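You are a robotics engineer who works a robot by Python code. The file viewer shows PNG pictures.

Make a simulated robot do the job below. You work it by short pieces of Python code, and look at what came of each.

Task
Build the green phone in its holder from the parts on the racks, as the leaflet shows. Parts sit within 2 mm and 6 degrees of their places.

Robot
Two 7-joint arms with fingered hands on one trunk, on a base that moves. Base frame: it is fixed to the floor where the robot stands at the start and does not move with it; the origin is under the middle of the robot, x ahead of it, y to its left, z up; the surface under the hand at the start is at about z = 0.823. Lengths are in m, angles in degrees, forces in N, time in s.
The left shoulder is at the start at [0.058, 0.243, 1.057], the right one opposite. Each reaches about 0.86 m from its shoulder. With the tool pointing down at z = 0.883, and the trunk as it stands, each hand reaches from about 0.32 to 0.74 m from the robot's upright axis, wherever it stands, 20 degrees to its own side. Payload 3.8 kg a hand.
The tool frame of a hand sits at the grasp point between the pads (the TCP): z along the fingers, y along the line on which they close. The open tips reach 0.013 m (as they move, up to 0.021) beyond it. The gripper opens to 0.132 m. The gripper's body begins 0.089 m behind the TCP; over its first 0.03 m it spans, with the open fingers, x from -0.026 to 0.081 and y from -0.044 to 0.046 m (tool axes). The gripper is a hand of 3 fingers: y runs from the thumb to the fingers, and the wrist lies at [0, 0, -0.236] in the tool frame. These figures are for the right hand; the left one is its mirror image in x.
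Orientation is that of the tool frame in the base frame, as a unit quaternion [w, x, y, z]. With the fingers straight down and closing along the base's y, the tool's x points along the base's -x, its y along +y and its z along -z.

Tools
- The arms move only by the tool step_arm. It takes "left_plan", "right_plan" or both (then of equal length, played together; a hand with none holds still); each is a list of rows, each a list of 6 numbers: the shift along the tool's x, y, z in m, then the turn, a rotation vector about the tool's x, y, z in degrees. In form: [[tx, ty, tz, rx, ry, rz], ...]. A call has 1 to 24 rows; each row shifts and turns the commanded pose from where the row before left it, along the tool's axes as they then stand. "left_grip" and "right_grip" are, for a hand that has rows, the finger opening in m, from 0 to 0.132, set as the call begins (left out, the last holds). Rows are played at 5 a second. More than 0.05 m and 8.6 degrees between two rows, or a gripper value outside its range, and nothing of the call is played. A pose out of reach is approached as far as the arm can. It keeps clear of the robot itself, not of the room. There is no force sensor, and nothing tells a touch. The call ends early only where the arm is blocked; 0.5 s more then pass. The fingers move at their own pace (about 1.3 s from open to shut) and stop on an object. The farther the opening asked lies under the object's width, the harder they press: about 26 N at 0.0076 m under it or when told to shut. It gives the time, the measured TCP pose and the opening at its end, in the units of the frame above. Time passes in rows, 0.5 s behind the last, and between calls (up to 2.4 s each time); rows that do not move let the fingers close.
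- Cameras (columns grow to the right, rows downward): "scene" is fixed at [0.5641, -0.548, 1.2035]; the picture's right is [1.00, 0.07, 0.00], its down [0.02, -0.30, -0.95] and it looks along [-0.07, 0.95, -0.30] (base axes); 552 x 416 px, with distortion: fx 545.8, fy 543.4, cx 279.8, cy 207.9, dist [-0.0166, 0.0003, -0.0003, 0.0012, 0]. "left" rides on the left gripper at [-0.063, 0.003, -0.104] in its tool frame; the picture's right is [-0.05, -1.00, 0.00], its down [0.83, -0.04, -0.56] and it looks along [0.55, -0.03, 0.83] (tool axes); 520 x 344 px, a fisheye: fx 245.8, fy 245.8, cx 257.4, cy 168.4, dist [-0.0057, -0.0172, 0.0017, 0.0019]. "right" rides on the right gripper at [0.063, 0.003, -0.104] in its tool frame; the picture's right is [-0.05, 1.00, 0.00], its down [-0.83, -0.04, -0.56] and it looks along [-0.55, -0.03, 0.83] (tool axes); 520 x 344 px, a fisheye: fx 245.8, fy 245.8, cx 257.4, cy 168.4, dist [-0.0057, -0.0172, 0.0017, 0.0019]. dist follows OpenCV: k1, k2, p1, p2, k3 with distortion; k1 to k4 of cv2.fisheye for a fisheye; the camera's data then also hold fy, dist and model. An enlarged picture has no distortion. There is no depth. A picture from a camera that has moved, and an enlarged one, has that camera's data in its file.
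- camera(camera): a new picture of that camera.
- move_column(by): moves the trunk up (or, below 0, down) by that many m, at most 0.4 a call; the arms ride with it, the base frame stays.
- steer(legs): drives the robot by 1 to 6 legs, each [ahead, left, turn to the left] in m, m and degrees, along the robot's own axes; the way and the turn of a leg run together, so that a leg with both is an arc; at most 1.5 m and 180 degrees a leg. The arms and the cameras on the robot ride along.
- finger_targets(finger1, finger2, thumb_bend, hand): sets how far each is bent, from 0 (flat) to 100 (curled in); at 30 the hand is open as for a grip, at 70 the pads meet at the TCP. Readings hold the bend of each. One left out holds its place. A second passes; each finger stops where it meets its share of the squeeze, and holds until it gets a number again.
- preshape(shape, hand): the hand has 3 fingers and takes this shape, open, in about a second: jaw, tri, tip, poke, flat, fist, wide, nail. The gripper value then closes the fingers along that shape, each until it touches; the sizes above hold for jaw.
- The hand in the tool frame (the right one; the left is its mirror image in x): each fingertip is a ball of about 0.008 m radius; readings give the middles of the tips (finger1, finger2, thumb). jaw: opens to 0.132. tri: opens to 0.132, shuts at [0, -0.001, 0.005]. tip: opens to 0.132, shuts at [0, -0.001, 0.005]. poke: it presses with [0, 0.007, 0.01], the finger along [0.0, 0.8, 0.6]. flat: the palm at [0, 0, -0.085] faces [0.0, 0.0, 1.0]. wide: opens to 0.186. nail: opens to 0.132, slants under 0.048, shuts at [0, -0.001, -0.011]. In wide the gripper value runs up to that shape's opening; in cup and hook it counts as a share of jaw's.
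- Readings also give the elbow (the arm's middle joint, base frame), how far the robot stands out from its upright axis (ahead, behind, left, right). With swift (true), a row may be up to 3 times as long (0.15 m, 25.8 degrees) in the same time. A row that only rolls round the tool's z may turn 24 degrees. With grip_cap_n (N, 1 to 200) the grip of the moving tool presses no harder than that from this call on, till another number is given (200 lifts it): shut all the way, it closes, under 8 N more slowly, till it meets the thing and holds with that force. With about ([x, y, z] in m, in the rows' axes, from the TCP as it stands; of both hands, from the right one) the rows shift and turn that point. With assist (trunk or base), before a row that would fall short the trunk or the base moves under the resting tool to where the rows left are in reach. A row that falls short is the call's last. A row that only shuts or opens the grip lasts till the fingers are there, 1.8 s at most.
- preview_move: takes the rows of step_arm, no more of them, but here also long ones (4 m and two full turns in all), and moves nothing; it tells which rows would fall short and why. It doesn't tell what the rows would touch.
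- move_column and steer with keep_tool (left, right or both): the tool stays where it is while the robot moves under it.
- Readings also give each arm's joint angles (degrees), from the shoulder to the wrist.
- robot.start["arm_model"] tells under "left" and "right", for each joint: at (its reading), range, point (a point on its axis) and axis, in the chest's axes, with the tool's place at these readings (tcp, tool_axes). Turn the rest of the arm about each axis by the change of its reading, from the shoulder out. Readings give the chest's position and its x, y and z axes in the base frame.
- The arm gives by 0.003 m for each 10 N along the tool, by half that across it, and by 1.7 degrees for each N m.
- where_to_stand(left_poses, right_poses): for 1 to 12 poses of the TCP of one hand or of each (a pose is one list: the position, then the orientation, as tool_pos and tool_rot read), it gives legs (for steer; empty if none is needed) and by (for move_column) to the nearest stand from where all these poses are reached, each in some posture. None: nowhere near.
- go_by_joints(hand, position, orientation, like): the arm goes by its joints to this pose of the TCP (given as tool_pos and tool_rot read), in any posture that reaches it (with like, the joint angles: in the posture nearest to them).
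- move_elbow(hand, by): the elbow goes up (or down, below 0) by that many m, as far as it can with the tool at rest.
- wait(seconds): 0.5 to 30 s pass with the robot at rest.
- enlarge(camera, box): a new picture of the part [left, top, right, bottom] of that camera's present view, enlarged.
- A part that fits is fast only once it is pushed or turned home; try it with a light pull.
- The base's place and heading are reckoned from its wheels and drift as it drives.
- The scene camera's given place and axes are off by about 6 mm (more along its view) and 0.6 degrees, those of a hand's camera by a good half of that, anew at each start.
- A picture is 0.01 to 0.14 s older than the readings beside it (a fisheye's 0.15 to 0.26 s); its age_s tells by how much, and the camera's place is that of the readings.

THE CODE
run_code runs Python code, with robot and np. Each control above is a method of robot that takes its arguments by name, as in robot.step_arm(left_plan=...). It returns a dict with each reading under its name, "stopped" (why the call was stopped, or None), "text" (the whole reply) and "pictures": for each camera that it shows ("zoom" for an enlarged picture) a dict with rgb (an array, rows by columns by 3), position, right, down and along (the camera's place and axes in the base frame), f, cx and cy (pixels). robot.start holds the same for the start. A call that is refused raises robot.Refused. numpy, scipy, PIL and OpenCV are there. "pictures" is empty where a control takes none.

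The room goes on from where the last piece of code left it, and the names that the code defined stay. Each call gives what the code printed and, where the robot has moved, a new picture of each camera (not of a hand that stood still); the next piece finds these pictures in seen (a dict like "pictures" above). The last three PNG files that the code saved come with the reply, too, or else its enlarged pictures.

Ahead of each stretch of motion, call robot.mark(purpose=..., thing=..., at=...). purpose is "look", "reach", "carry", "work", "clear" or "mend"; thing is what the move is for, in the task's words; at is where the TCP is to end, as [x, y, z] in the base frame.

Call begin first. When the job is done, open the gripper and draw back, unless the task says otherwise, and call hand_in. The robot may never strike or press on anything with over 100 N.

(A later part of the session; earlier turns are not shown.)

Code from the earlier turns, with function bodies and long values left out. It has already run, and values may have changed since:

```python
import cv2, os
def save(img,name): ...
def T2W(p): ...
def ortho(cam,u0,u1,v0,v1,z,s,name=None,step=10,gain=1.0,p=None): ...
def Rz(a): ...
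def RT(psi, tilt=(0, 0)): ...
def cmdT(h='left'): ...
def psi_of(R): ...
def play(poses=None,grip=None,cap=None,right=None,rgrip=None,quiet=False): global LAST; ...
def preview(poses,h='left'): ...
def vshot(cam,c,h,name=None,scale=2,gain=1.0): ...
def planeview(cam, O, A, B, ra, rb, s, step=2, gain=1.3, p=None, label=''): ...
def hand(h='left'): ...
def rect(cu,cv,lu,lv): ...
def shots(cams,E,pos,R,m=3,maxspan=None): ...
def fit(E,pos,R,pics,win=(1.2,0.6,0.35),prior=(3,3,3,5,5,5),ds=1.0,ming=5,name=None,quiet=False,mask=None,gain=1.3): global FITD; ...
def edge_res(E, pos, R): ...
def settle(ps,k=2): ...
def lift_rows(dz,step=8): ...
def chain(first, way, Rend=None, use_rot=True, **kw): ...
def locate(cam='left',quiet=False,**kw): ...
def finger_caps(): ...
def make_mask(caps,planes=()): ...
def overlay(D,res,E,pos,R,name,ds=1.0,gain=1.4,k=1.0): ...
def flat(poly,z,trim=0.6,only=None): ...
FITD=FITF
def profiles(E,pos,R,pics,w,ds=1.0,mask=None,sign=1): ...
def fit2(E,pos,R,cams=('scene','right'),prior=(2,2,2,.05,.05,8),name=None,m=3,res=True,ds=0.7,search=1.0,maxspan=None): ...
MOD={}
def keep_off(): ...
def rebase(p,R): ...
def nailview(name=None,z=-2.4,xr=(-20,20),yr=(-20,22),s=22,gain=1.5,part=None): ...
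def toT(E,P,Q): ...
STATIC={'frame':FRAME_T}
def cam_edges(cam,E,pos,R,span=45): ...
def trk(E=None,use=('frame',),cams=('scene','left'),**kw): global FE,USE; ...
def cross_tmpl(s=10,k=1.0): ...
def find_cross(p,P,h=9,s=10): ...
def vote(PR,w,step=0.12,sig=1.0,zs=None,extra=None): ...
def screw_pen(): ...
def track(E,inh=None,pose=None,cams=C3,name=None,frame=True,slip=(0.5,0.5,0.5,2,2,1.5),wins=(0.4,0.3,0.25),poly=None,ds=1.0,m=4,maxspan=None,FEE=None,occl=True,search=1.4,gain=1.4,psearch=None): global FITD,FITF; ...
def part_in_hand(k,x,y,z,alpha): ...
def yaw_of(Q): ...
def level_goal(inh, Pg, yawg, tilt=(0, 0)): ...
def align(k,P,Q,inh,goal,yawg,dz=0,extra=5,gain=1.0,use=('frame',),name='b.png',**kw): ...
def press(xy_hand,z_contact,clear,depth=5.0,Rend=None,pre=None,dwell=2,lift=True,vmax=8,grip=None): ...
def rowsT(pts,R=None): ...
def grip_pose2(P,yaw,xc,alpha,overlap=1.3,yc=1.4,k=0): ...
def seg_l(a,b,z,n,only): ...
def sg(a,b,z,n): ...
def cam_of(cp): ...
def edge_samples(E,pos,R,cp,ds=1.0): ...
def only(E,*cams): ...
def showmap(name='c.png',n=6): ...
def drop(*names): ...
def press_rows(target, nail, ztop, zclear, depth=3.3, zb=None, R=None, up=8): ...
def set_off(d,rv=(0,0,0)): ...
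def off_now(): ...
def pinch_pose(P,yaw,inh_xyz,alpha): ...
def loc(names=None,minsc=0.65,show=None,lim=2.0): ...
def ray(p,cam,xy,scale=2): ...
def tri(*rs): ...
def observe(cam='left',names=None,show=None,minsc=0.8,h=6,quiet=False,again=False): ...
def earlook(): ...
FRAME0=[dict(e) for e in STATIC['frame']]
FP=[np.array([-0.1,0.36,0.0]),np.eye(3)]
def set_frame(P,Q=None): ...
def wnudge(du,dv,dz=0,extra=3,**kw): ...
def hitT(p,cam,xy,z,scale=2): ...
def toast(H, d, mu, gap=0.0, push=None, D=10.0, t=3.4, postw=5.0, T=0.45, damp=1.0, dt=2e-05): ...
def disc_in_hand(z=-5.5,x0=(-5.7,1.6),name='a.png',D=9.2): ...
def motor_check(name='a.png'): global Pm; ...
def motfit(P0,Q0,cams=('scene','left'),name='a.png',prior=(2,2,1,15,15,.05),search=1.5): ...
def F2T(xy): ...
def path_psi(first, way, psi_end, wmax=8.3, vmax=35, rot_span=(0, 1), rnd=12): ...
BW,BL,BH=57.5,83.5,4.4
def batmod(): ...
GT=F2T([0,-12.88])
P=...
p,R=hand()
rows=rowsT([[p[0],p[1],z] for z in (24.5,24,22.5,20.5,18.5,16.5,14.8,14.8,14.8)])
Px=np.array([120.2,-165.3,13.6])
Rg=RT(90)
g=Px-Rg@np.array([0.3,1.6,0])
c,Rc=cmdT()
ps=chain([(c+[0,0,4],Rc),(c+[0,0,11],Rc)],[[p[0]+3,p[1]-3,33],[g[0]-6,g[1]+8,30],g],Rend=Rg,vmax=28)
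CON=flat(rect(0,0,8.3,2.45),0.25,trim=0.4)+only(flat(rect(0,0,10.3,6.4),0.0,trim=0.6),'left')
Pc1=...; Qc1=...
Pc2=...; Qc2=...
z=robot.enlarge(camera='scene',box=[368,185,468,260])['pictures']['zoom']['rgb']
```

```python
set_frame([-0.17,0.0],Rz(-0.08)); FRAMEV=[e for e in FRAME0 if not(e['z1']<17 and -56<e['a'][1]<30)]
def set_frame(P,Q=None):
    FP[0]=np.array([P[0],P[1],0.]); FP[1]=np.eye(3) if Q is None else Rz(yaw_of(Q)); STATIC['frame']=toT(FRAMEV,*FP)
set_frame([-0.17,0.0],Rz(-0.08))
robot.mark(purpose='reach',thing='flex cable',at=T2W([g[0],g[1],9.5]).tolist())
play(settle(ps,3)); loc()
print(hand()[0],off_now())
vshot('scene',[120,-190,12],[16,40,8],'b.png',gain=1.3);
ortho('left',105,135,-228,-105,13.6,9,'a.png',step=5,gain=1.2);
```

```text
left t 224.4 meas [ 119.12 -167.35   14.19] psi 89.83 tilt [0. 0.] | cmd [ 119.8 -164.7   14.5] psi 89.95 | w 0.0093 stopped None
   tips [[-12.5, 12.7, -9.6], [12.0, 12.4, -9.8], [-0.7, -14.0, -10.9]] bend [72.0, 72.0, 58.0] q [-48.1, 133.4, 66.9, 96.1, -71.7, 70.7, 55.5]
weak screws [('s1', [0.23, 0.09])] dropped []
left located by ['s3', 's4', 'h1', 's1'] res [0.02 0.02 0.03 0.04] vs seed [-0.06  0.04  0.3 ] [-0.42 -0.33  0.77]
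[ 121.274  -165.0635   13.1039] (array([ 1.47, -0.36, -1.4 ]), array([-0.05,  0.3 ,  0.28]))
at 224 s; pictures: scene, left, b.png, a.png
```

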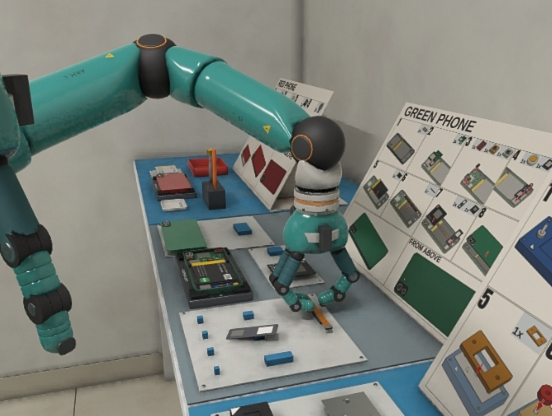

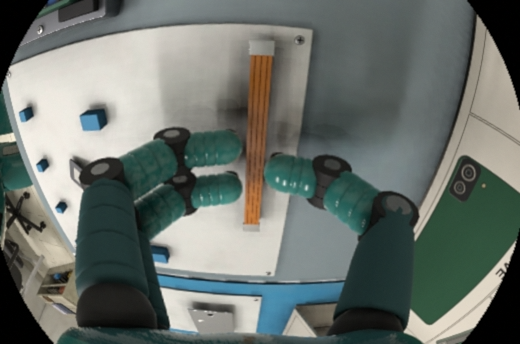

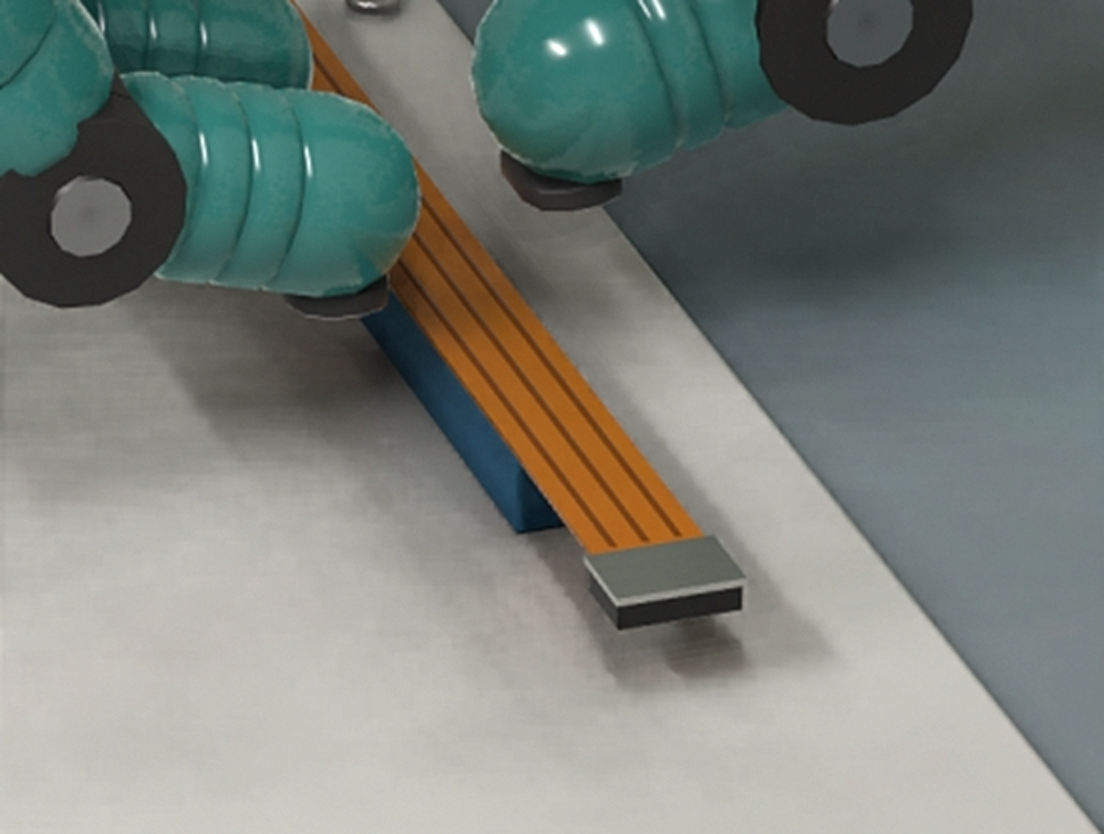

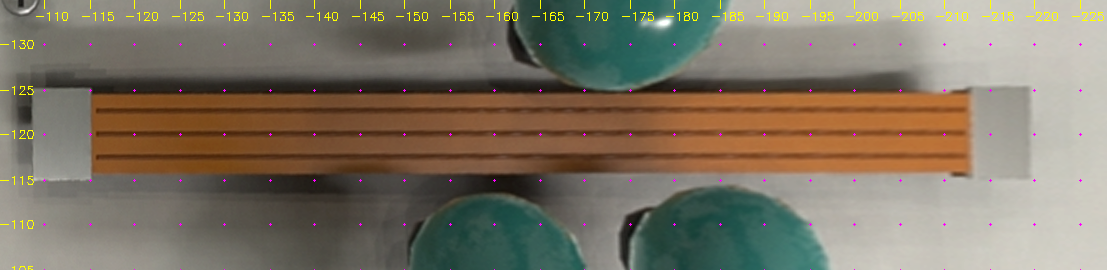

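```python
HL=52.85
def flexmod(zr=-0.35,wr=8.9):
    E=flat(rect(0,HL,10.3,6.6),0,trim=0.6)+flat(rect(0,-HL,10.3,6.6),0,trim=0.6)
    E+=[sg((wr/2,-47),(wr/2,47),zr,(1,0)),sg((-wr/2,-47),(-wr/2,47),zr,(-1,0))]
    return E
MOD['flex']=flexmod()
Px,Qx,pics=fit2(MOD['flex'],[120.2,-164.7,12.5],np.eye(3),cams=('scene','left'),prior=(2,2,1,1,.1,2),search=1.2,name='b.png',maxspan=32,ds=0.6)
edge_res(MOD['flex'],Px,Qx)
e=Px+Qx@[0,-HL-3.3,0]
im=planeview('scene',[e[0],e[1],0],[1,0,0],[0,0,-1],(-8,8),(-17,-8),55,step=1,gain=1.6,label='end plane'); 
e2=Px+Qx@[-4.45,-35,0]
im2=planeview('scene',[e2[0],e2[1],0],[0,-1,0],[0,0,-1],(-12,28),(-15,-1),22,step=2,gain=1.8,label='side plane')
save(np.vstack([im,im2]),'a.png')
```

```text
fit [ 120.26 -164.85   12.44] yaw 0.10 tilt [ 0.11 -0.34] [('scene', 98, 69), ('scene', 91, 54), ('scene', 59, 51), ('scene', 79, 43), ('left', 104, 99), ('left', 98, 98), ('left', 98, 98), ('left', 104, 103)]
0 [ 5.2 50.2] [ 5.2 55.6] {'scene': (-0.17, 8), 'left': (0.04, 8)}
1 [ 4.6 56.2] [-4.6 56.2] {'scene': (-0.45, 15), 'left': (-0.05, 15)}
2 [-5.2 55.6] [-5.2 50.2] {'scene': (0.21, 6), 'left': (0.04, 8)}
3 [-4.6 49.6] [ 4.6 49.6] {'scene': (0.01, 9), 'left': (-0.01, 15)}
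4 [  5.2 -55.6] [  5.2 -50.2] {'scene': (-0.04, 8), 'left': (0.06, 8)}
5 [  4.6 -49.6] [ -4.6 -49.6] {'scene': (-0.03, 15), 'left': (0.1, 15)}
6 [ -5.2 -50.2] [ -5.2 -55.6] {'scene': (0.05, 2), 'left': (0.11, 8)}
7 [ -4.6 -56.2] [  4.6 -56.2] {'scene': (0.02, 15), 'left': (-0.0, 15)}
8 [  4.4 -47. ] [ 4.4 47. ] {'scene': (0.06, 154), 'left': (0.03, 156)}
9 [ -4.4 -47. ] [-4.4 47. ] {'scene': (0.23, 95), 'left': (0.05, 156)}
at 224 s; pictures: b.png, a.png
```

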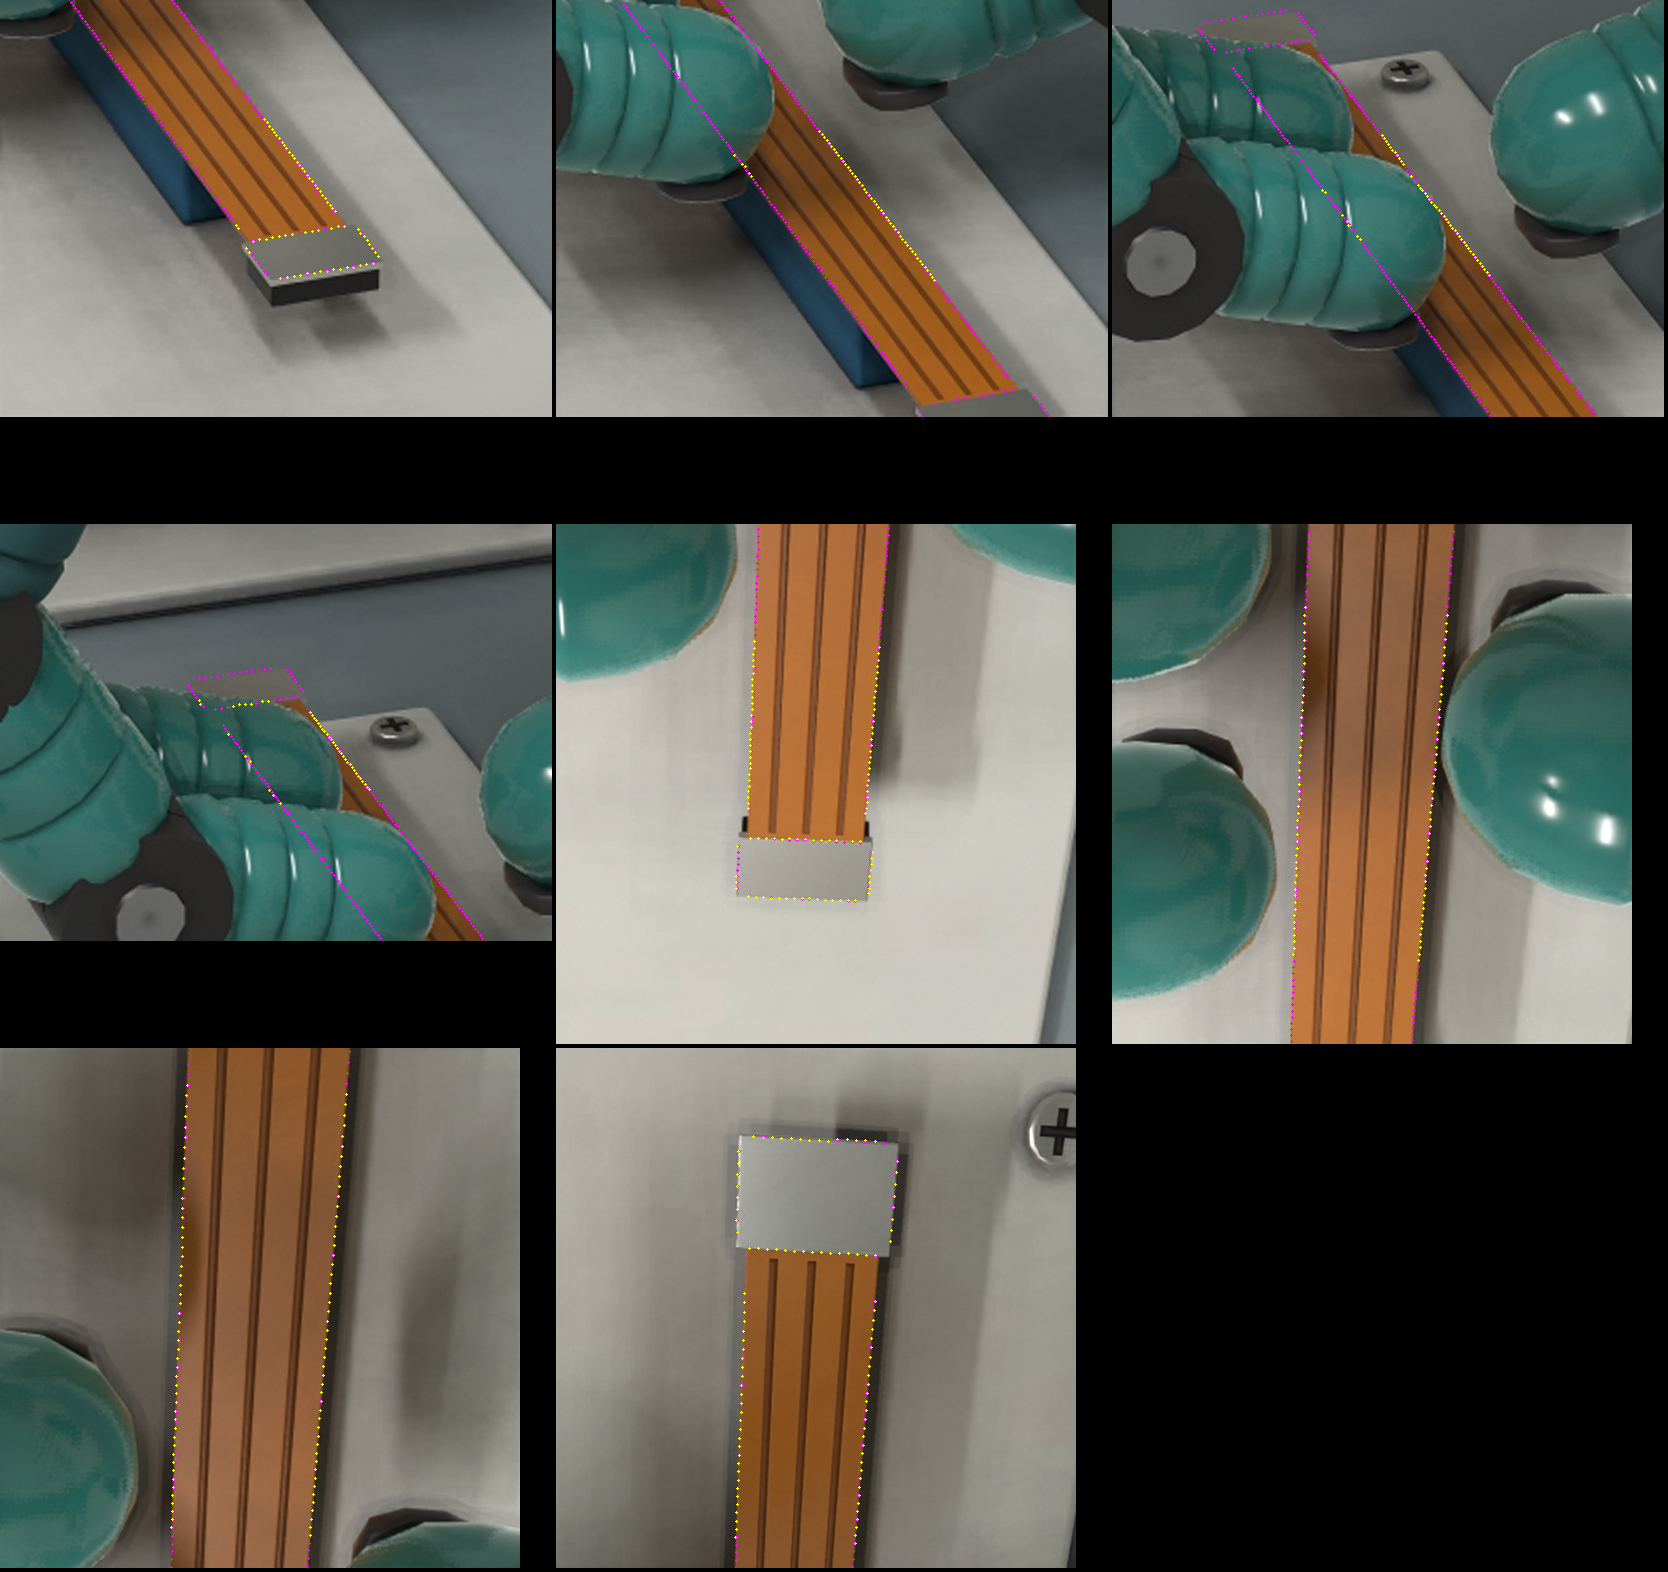

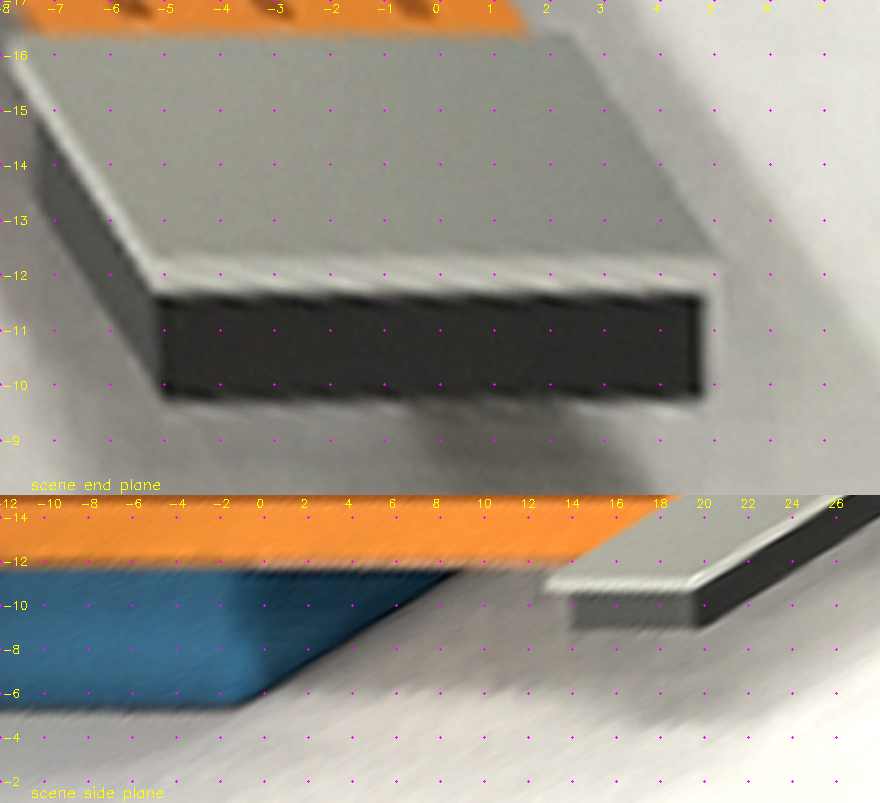

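```python
p,R=hand(); g=Px-R@np.array([0.3,1.55,-5.0]); print(g-p, yaw_of(Qx)+90-psi_of(R))
c,Rc=cmdT(); d=g-p
play(settle([(c+d*[0.8,0.8,0.45],Rc),(c+d,Rc)],4)); loc()
P,Q,pics=fit2(MOD['flex'],Px,Qx,cams=('scene','left'),prior=(1,1,.3,.3,.1,1),search=0.8,maxspan=32,ds=0.6)
p,R=hand(); ex,ey,ez=R.T; print(p,'in hand',(R.T@(P-p)).round(2),'yaw rel',yaw_of(Q)-psi_of(R)+90)
def nailsides(y1,y2,name='a.png',zr=(-10,2)):
    p,R=hand(); ex,ey,ez=R.T
    im1=planeview('scene',p+ex*(17),-ey,ez,(-y1-13,-y1+9),zr,40,step=1,gain=1.5,label='f2, plane x=17, right=-y')
    im2=planeview('scene',p+ex*(5.2),-ey,ez,(y2-9,y2+13),zr,40,step=1,gain=1.5,label='thumb, plane x=5.2')
    save(np.vstack([im1,im2]),name)
nailsides(9,6)
```

```text
[ 0.5181  0.5244 -5.6651] -0.12396364449490704
left t 225.7 meas [ 119.43 -166.82    9.49] psi 89.93 tilt [0. 0.] | cmd [ 120.32 -164.18    8.83] psi 89.95 | w 0.0093 stopped None
   tips [[-12.5, 12.7, -9.6], [12.0, 12.4, -9.8], [-0.7, -14.0, -10.9]] bend [72.0, 72.0, 58.0] q [-48.6, 133.6, 66.5, 96.0, -71.9, 69.8, 55.5]
weak screws [] dropped []
left located by ['s3', 's4', 'h1'] res [0.01 0.01 0.01] vs seed [-0.08  0.19 -0.45] [0.54 0.06 0.16]
fit [ 120.21 -164.83   12.5 ] yaw 0.12 tilt [ 0.15 -0.66] [('scene', 98, 69), ('scene', 87, 56), ('scene', 63, 57), ('scene', 66, 33), ('left', 104, 103), ('left', 98, 98), ('left', 98, 98), ('left', 104, 101)]
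[ 121.9785 -164.5311    7.2557] in hand [ 0.3   1.78 -5.24] yaw rel 0.3681420588044233
at 226 s; pictures: scene, left, a.png
```

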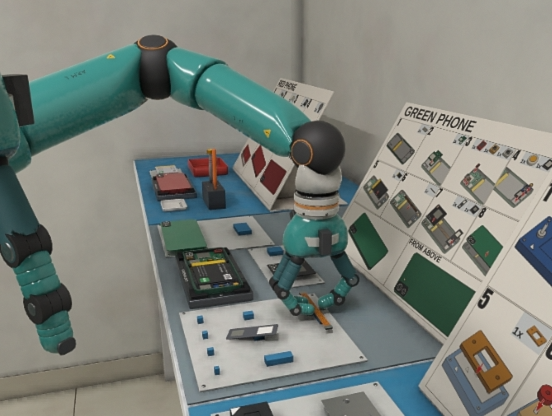

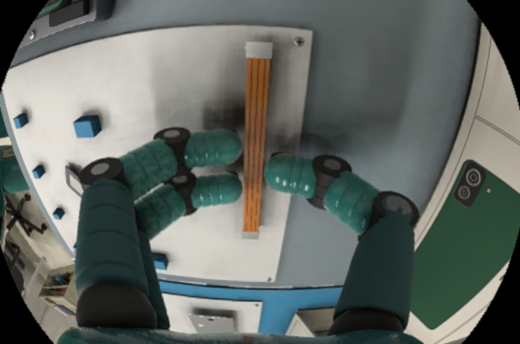

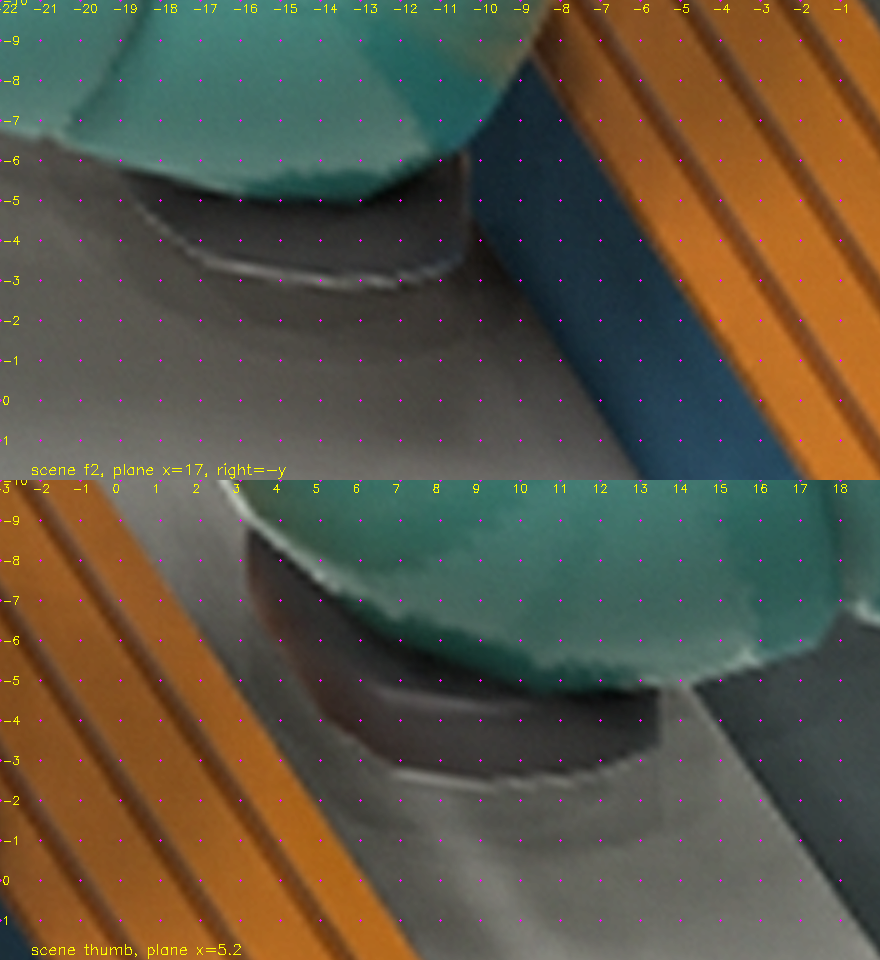

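```python
c,Rc=cmdT(); play([(c,Rc)]*4,grip=0,cap=2); loc()
P,Q,pics=fit2(MOD['flex'],P,Q,cams=('scene','left'),prior=(1,1,.5,1,8,1),search=1.0,maxspan=32,ds=0.6,name='b.png')
p,R=hand(); print(p,'in hand',(R.T@(P-p)).round(2),'yaw rel',yaw_of(Q)-psi_of(R)+90)
nailsides(7,4)
```

```text
left t 226.9 meas [ 118.95 -166.96    9.79] psi 89.83 tilt [0. 0.] | cmd [ 120.32 -164.18    8.83] psi 89.95 | w 0.0011 stopped None
   tips [[-12.0, 8.1, -10.9], [12.0, 8.1, -10.5], [0.4, -10.0, -11.2]] bend [74.0, 74.0, 88.0] q [-48.6, 133.6, 66.5, 96.1, -71.9, 69.8, 55.5]
weak screws [] dropped []
left located by ['s3', 's4', 'h1'] res [0. 0. 0.] vs seed [ 0.02  0.03 -0.02] [-0.49  0.32 -0.2 ]
fit [ 120.05 -164.84   12.6 ] yaw 0.40 tilt [0.51 0.85] [('scene', 69, 44), ('scene', 53, 28), ('scene', 45, 23), ('scene', 56, 43), ('left', 46, 36), ('left', 49, 26), ('left', 63, 34), ('left', 52, 36)]
[ 121.4428 -164.7568    7.6259] in hand [ 0.08  1.41 -4.97] yaw rel 0.6860123140461525
at 227 s; pictures: scene, left, b.png, a.png
```

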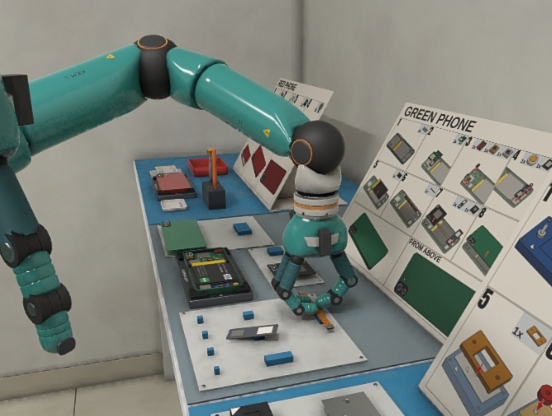

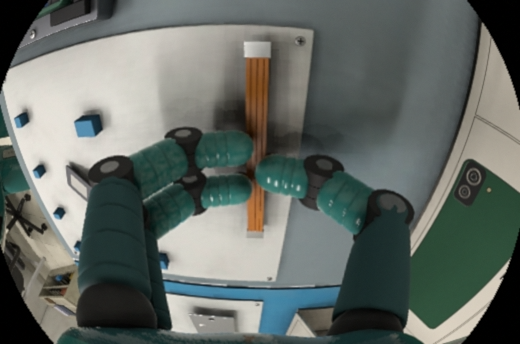

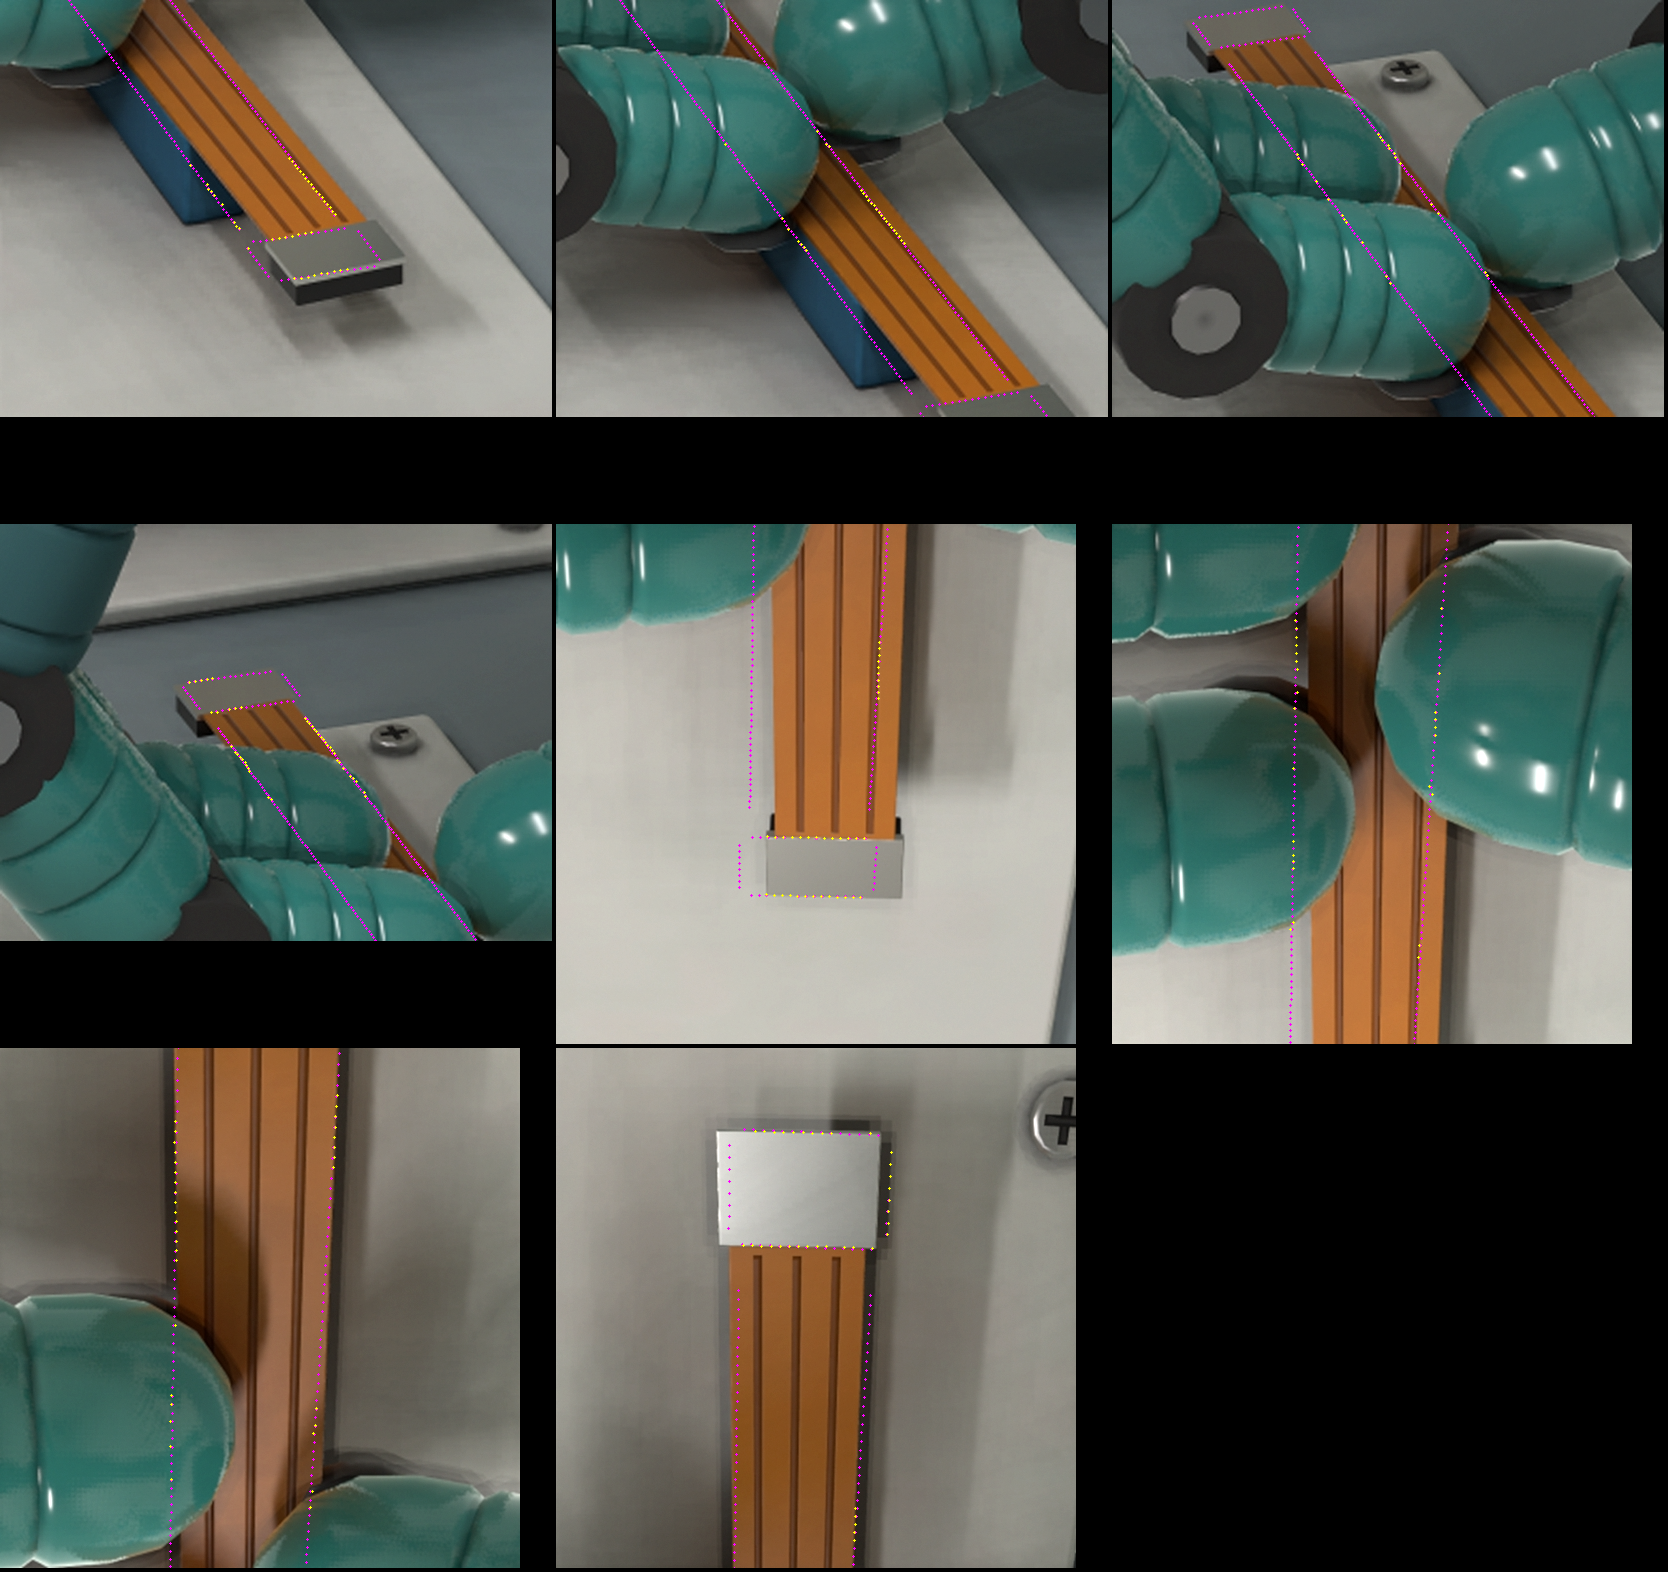

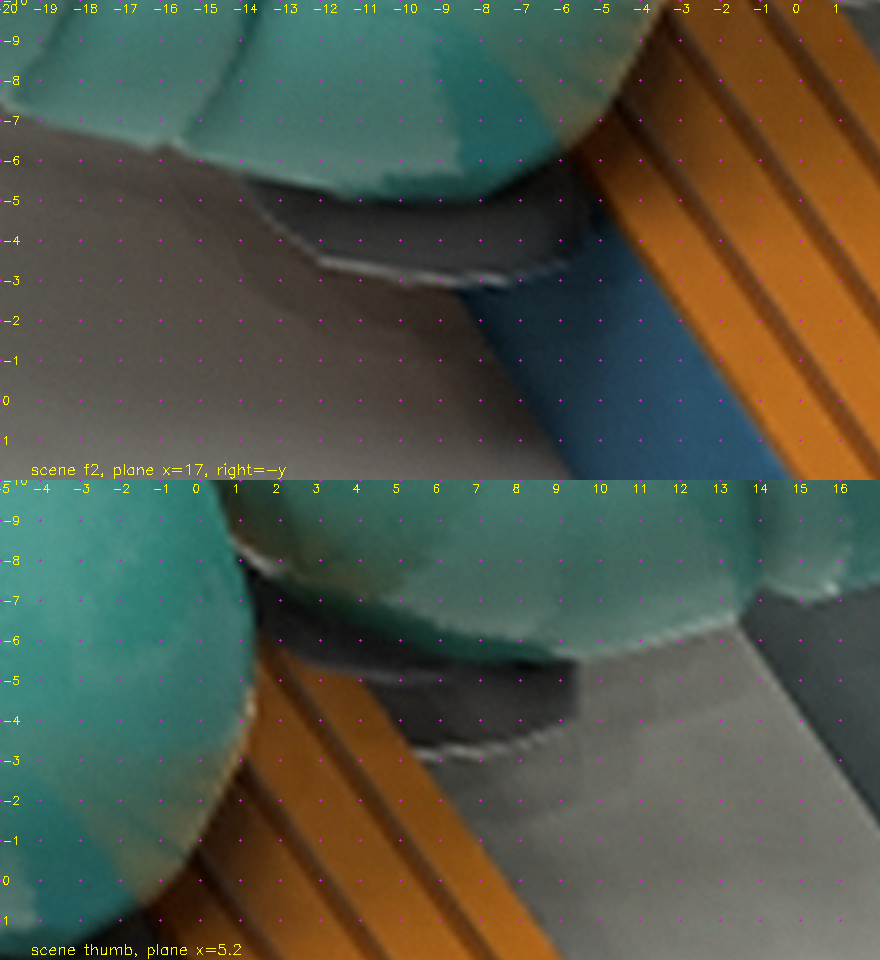

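```python
def flexfit(P,Q,name='b.png',search=1.0,cams=('scene','left'),wide=False):
    # coarse search over yaw, then fine fit
    E=MOD['flex']; pics=shots(cams,E,np.array(P,float),Q,m=5,maxspan=36); mk=make_mask(finger_caps()); best=None
    for dy in (np.arange(-2.4,2.5,0.4) if wide else np.arange(-0.8,0.9,0.4)):
        Q2=Rz(dy)@Q; t,sc=vote(profiles(E,np.array(P,float),Q2,pics,search,0.8,mk),search)
        if best is None or sc>best[0]: best=(sc,P+t,Q2,dy)
    print('score %.2f dy %.1f'%(best[0],best[3]))
    P,Q=fit(E,best[1],best[2],pics,win=(0.6,0.4,0.3,0.25),prior=(1,1,1,2,8,1),ds=0.6,ming=3)
    if name: overlay(*FITD,E,P,Q,name,0.6,gain=1.2)
    p,R=hand(); print(p.round(2),'in hand',(R.T@(P-p)).round(2),'yaw rel %.2f'%(yaw_of(Q)-psi_of(R)+90))
    return P,Q,(R.T@(P-p),R.T@Q)
P,Q,inh=flexfit(P+[0.5,0,0],Rz(1.7),name=None,wide=True)
GX=np.array([5.70,-12.0])
robot.mark(purpose='carry',thing='flex cable',at=T2W([GX[0]+1,GX[1],17.8]).tolist())
c,Rc=cmdT()
play(settle([(c+[0,0,2],Rc),(c+[0,0,4.5],Rc)],3)); loc()
p,R=hand(); P,Q,inh=flexfit(p+R@inh[0],R@inh[1],wide=True)
nailsides(7,4)
```

```text
score 0.35 dy -0.0
fit [ 120.7  -164.82   12.78] yaw 1.84 tilt [ 0.73 -4.12] [('scene', 97, 81), ('scene', 87, 78), ('scene', 65, 41), ('scene', 78, 48), ('left', 97, 84), ('left', 70, 57), ('left', 84, 65), ('left', 100, 93)]
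[ 121.44 -164.76    7.63] in hand [ 0.06  0.76 -5.16] yaw rel 2.12
left t 228.0 meas [ 118.07 -166.73   13.49] psi 89.93 tilt [0. 0.] | cmd [ 120.32 -164.18   13.33] psi 89.95 | w 0.0001 stopped None
   tips [[-12.0, 8.1, -10.9], [11.8, 7.3, -10.9], [0.4, -10.0, -11.2]] bend [74.0, 75.0, 88.0] q [-48.0, 133.4, 66.6, 96.1, -71.7, 70.4, 55.5]
weak screws [] dropped []
left located by ['s3', 's4', 'h1'] res [0. 0. 0.] vs seed [ 0.01 -0.03  0.02] [ 0.3   0.02 -0.28]
score 0.48 dy 0.8
fit [ 121.28 -164.73   17.15] yaw 2.66 tilt [ 0.47 -3.23] [('scene', 93, 66), ('scene', 83, 75), ('scene', 60, 35), ('scene', 81, 43), ('left', 99, 85), ('left', 72, 60), ('left', 85, 76), ('left', 100, 97)]
[ 121.79 -164.62   12.38] in hand [ 0.11  0.52 -4.77] yaw rel 2.91
at 228 s; pictures: scene, left, b.png, a.png
```

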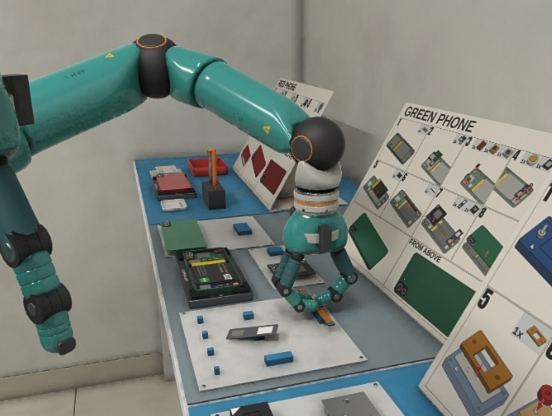

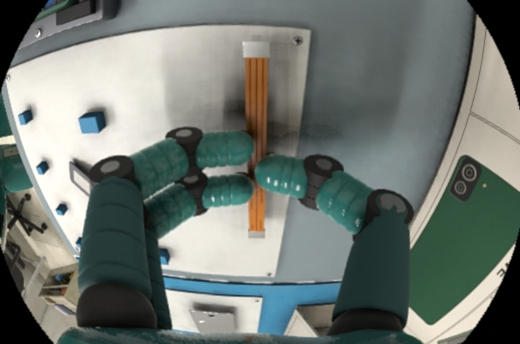

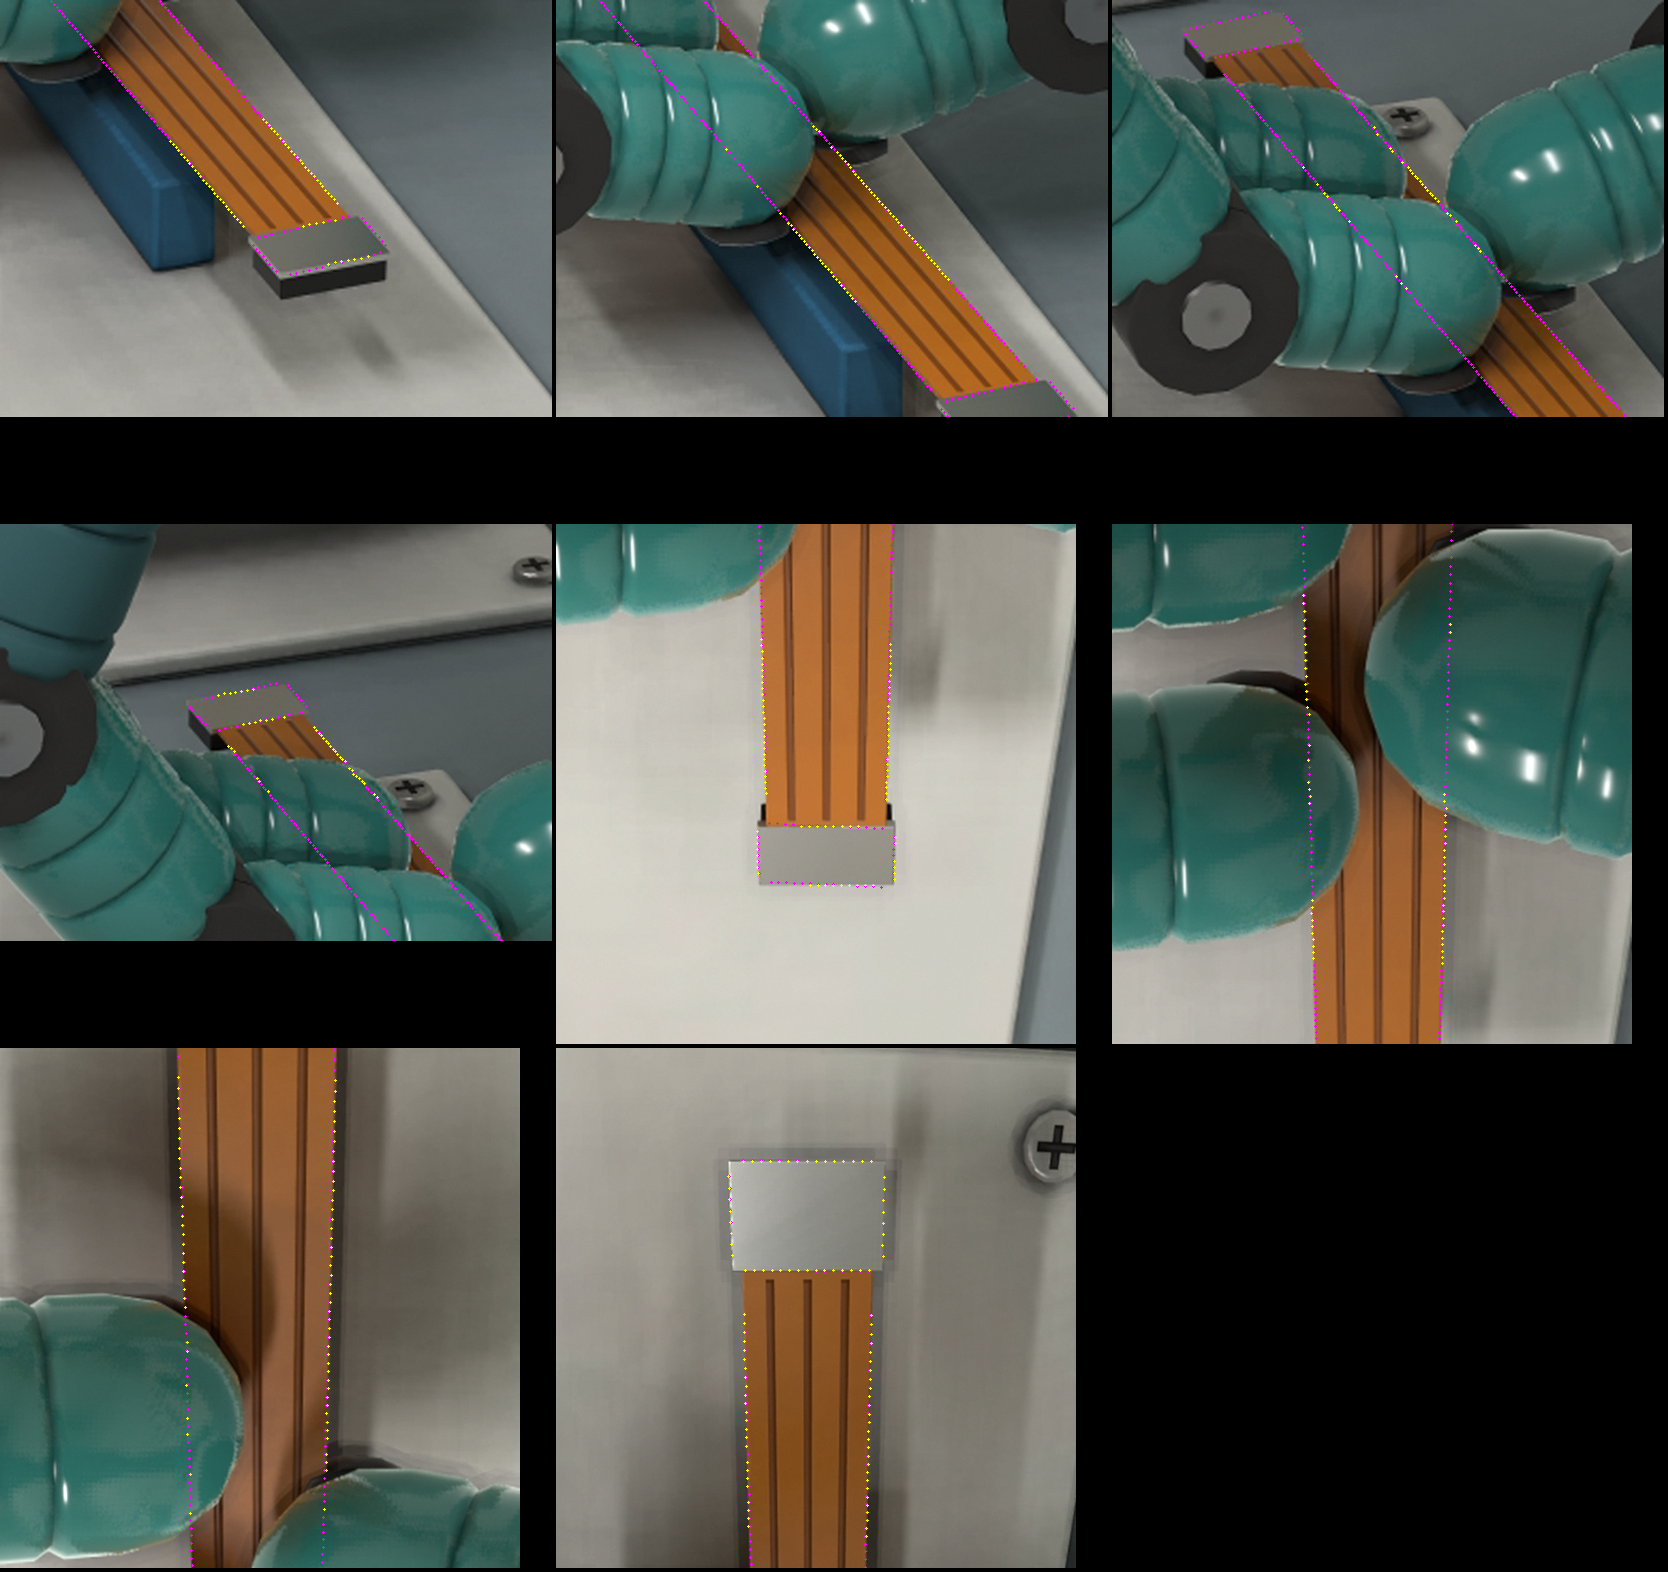

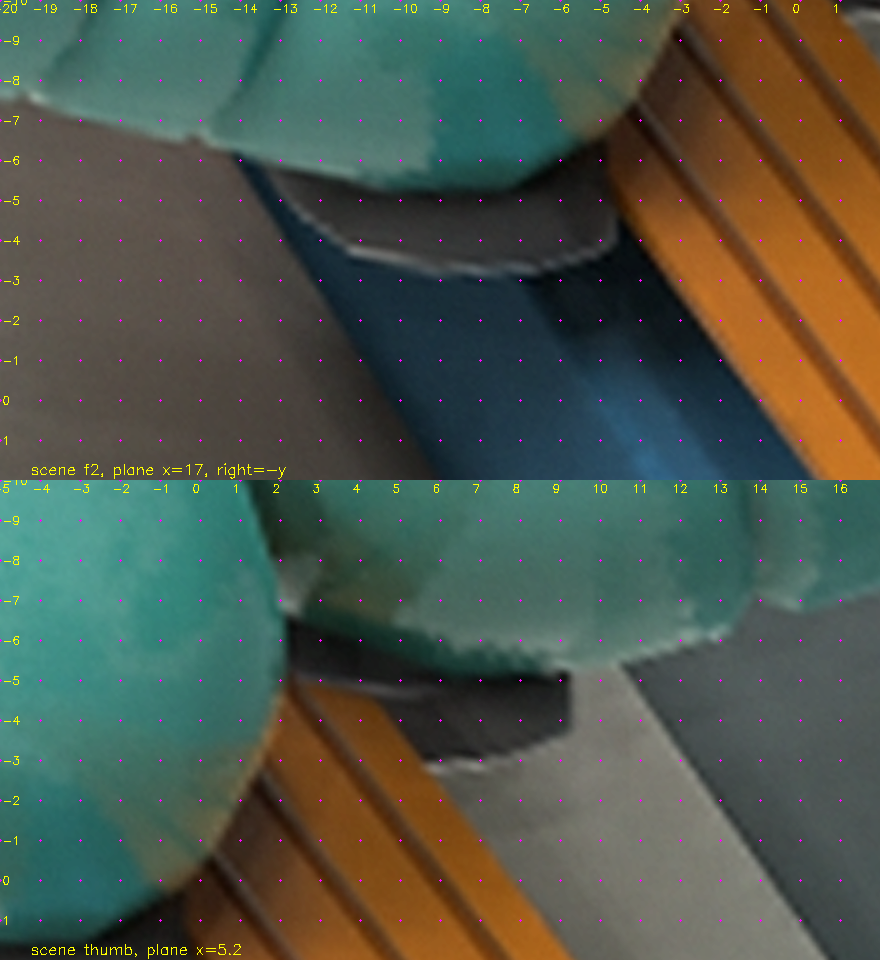

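```python
g,Rg=level_goal(inh,np.r_[GX,25.3],0.0); print(g,psi_of(Rg))
p,R=hand()
ps=lift_rows(9,step=6)
set_off([2.0,-0.1,-1.45],[-0.02,0.12,0.08])
ps=chain(ps,[[p[0]-2,p[1]+3,31],[g[0]+6,g[1]-8,32],g],Rend=Rg,vmax=24)
txt=preview(ps); print(len(ps),txt)
if txt.startswith('every'):
    play(settle(ps,4)); loc(lim=0.8)
    _=trk(use=['frame'],cams=['left'],search=1.2,occl=True); keep_off()
    p,R=hand(); P,Q,inh=flexfit(p+R@inh[0],R@inh[1],wide=True)
    def plugs(P,Q): return [((P+Q@[0,s*HL,-2.7])-c).round(2) for s,c in ((1,Pc1),(-1,Pc2))]
    print('plug bottoms off sockets',plugs(P,Q))
```

```text
[  6.2201 -11.9183  20.5272] 87.08168893460568
13 every row is in reach
left fingertips at the last pose, as now bent (base frame): [[0.388, 0.25, 0.855], [0.396, 0.227, 0.855], [0.409, 0.244, 0.856]]
left t 231.5 meas [  1.87 -16.17  21.39] psi 86.88 tilt [-0.19 -0.13] | cmd [  4.22 -11.82  21.98] psi 87.00 | w 0.0001 stopped None
   tips [[-12.0, 8.1, -10.9], [11.8, 7.3, -10.9], [0.4, -10.0, -11.2]] bend [74.0, 75.0, 88.0] q [-43.2, 96.3, 65.5, 123.5, -82.5, 80.0, 47.4]
weak screws [] dropped []
left located by ['s1', 'm2'] res [0. 0.] vs seed [ 0.    0.07 -0.1 ] [-0.71  0.4   1.06]
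  vote hand [-0.12  0.12 -0.  ] 0.17
HAND [  5.48 -12.69  19.45] psi 86.94 [-0.31 -0.03] -cmd [ 1.25 -0.87 -2.53] vs seed [ 0.1   0.15 -0.42] map 331 225 ['s1', 'm2']
score 0.43 dy -0.0
fit [  5.   -12.54  25.61] yaw -0.12 tilt [-0.67 -2.81] [('scene', 69, 59), ('scene', 76, 48), ('scene', 21, 12), ('scene', 31, 15), ('left', 79, 76), ('left', 67, 57), ('left', 90, 79), ('left', 100, 100)]
[  5.48 -12.69  19.45] in hand [-0.09  0.48 -6.16] yaw rel 2.95
plug bottoms off sockets [array([-0.44, -0.56,  3.78]), array([-0.71, -0.61,  5.02])]
at 232 s; pictures: scene, left, b.png
```

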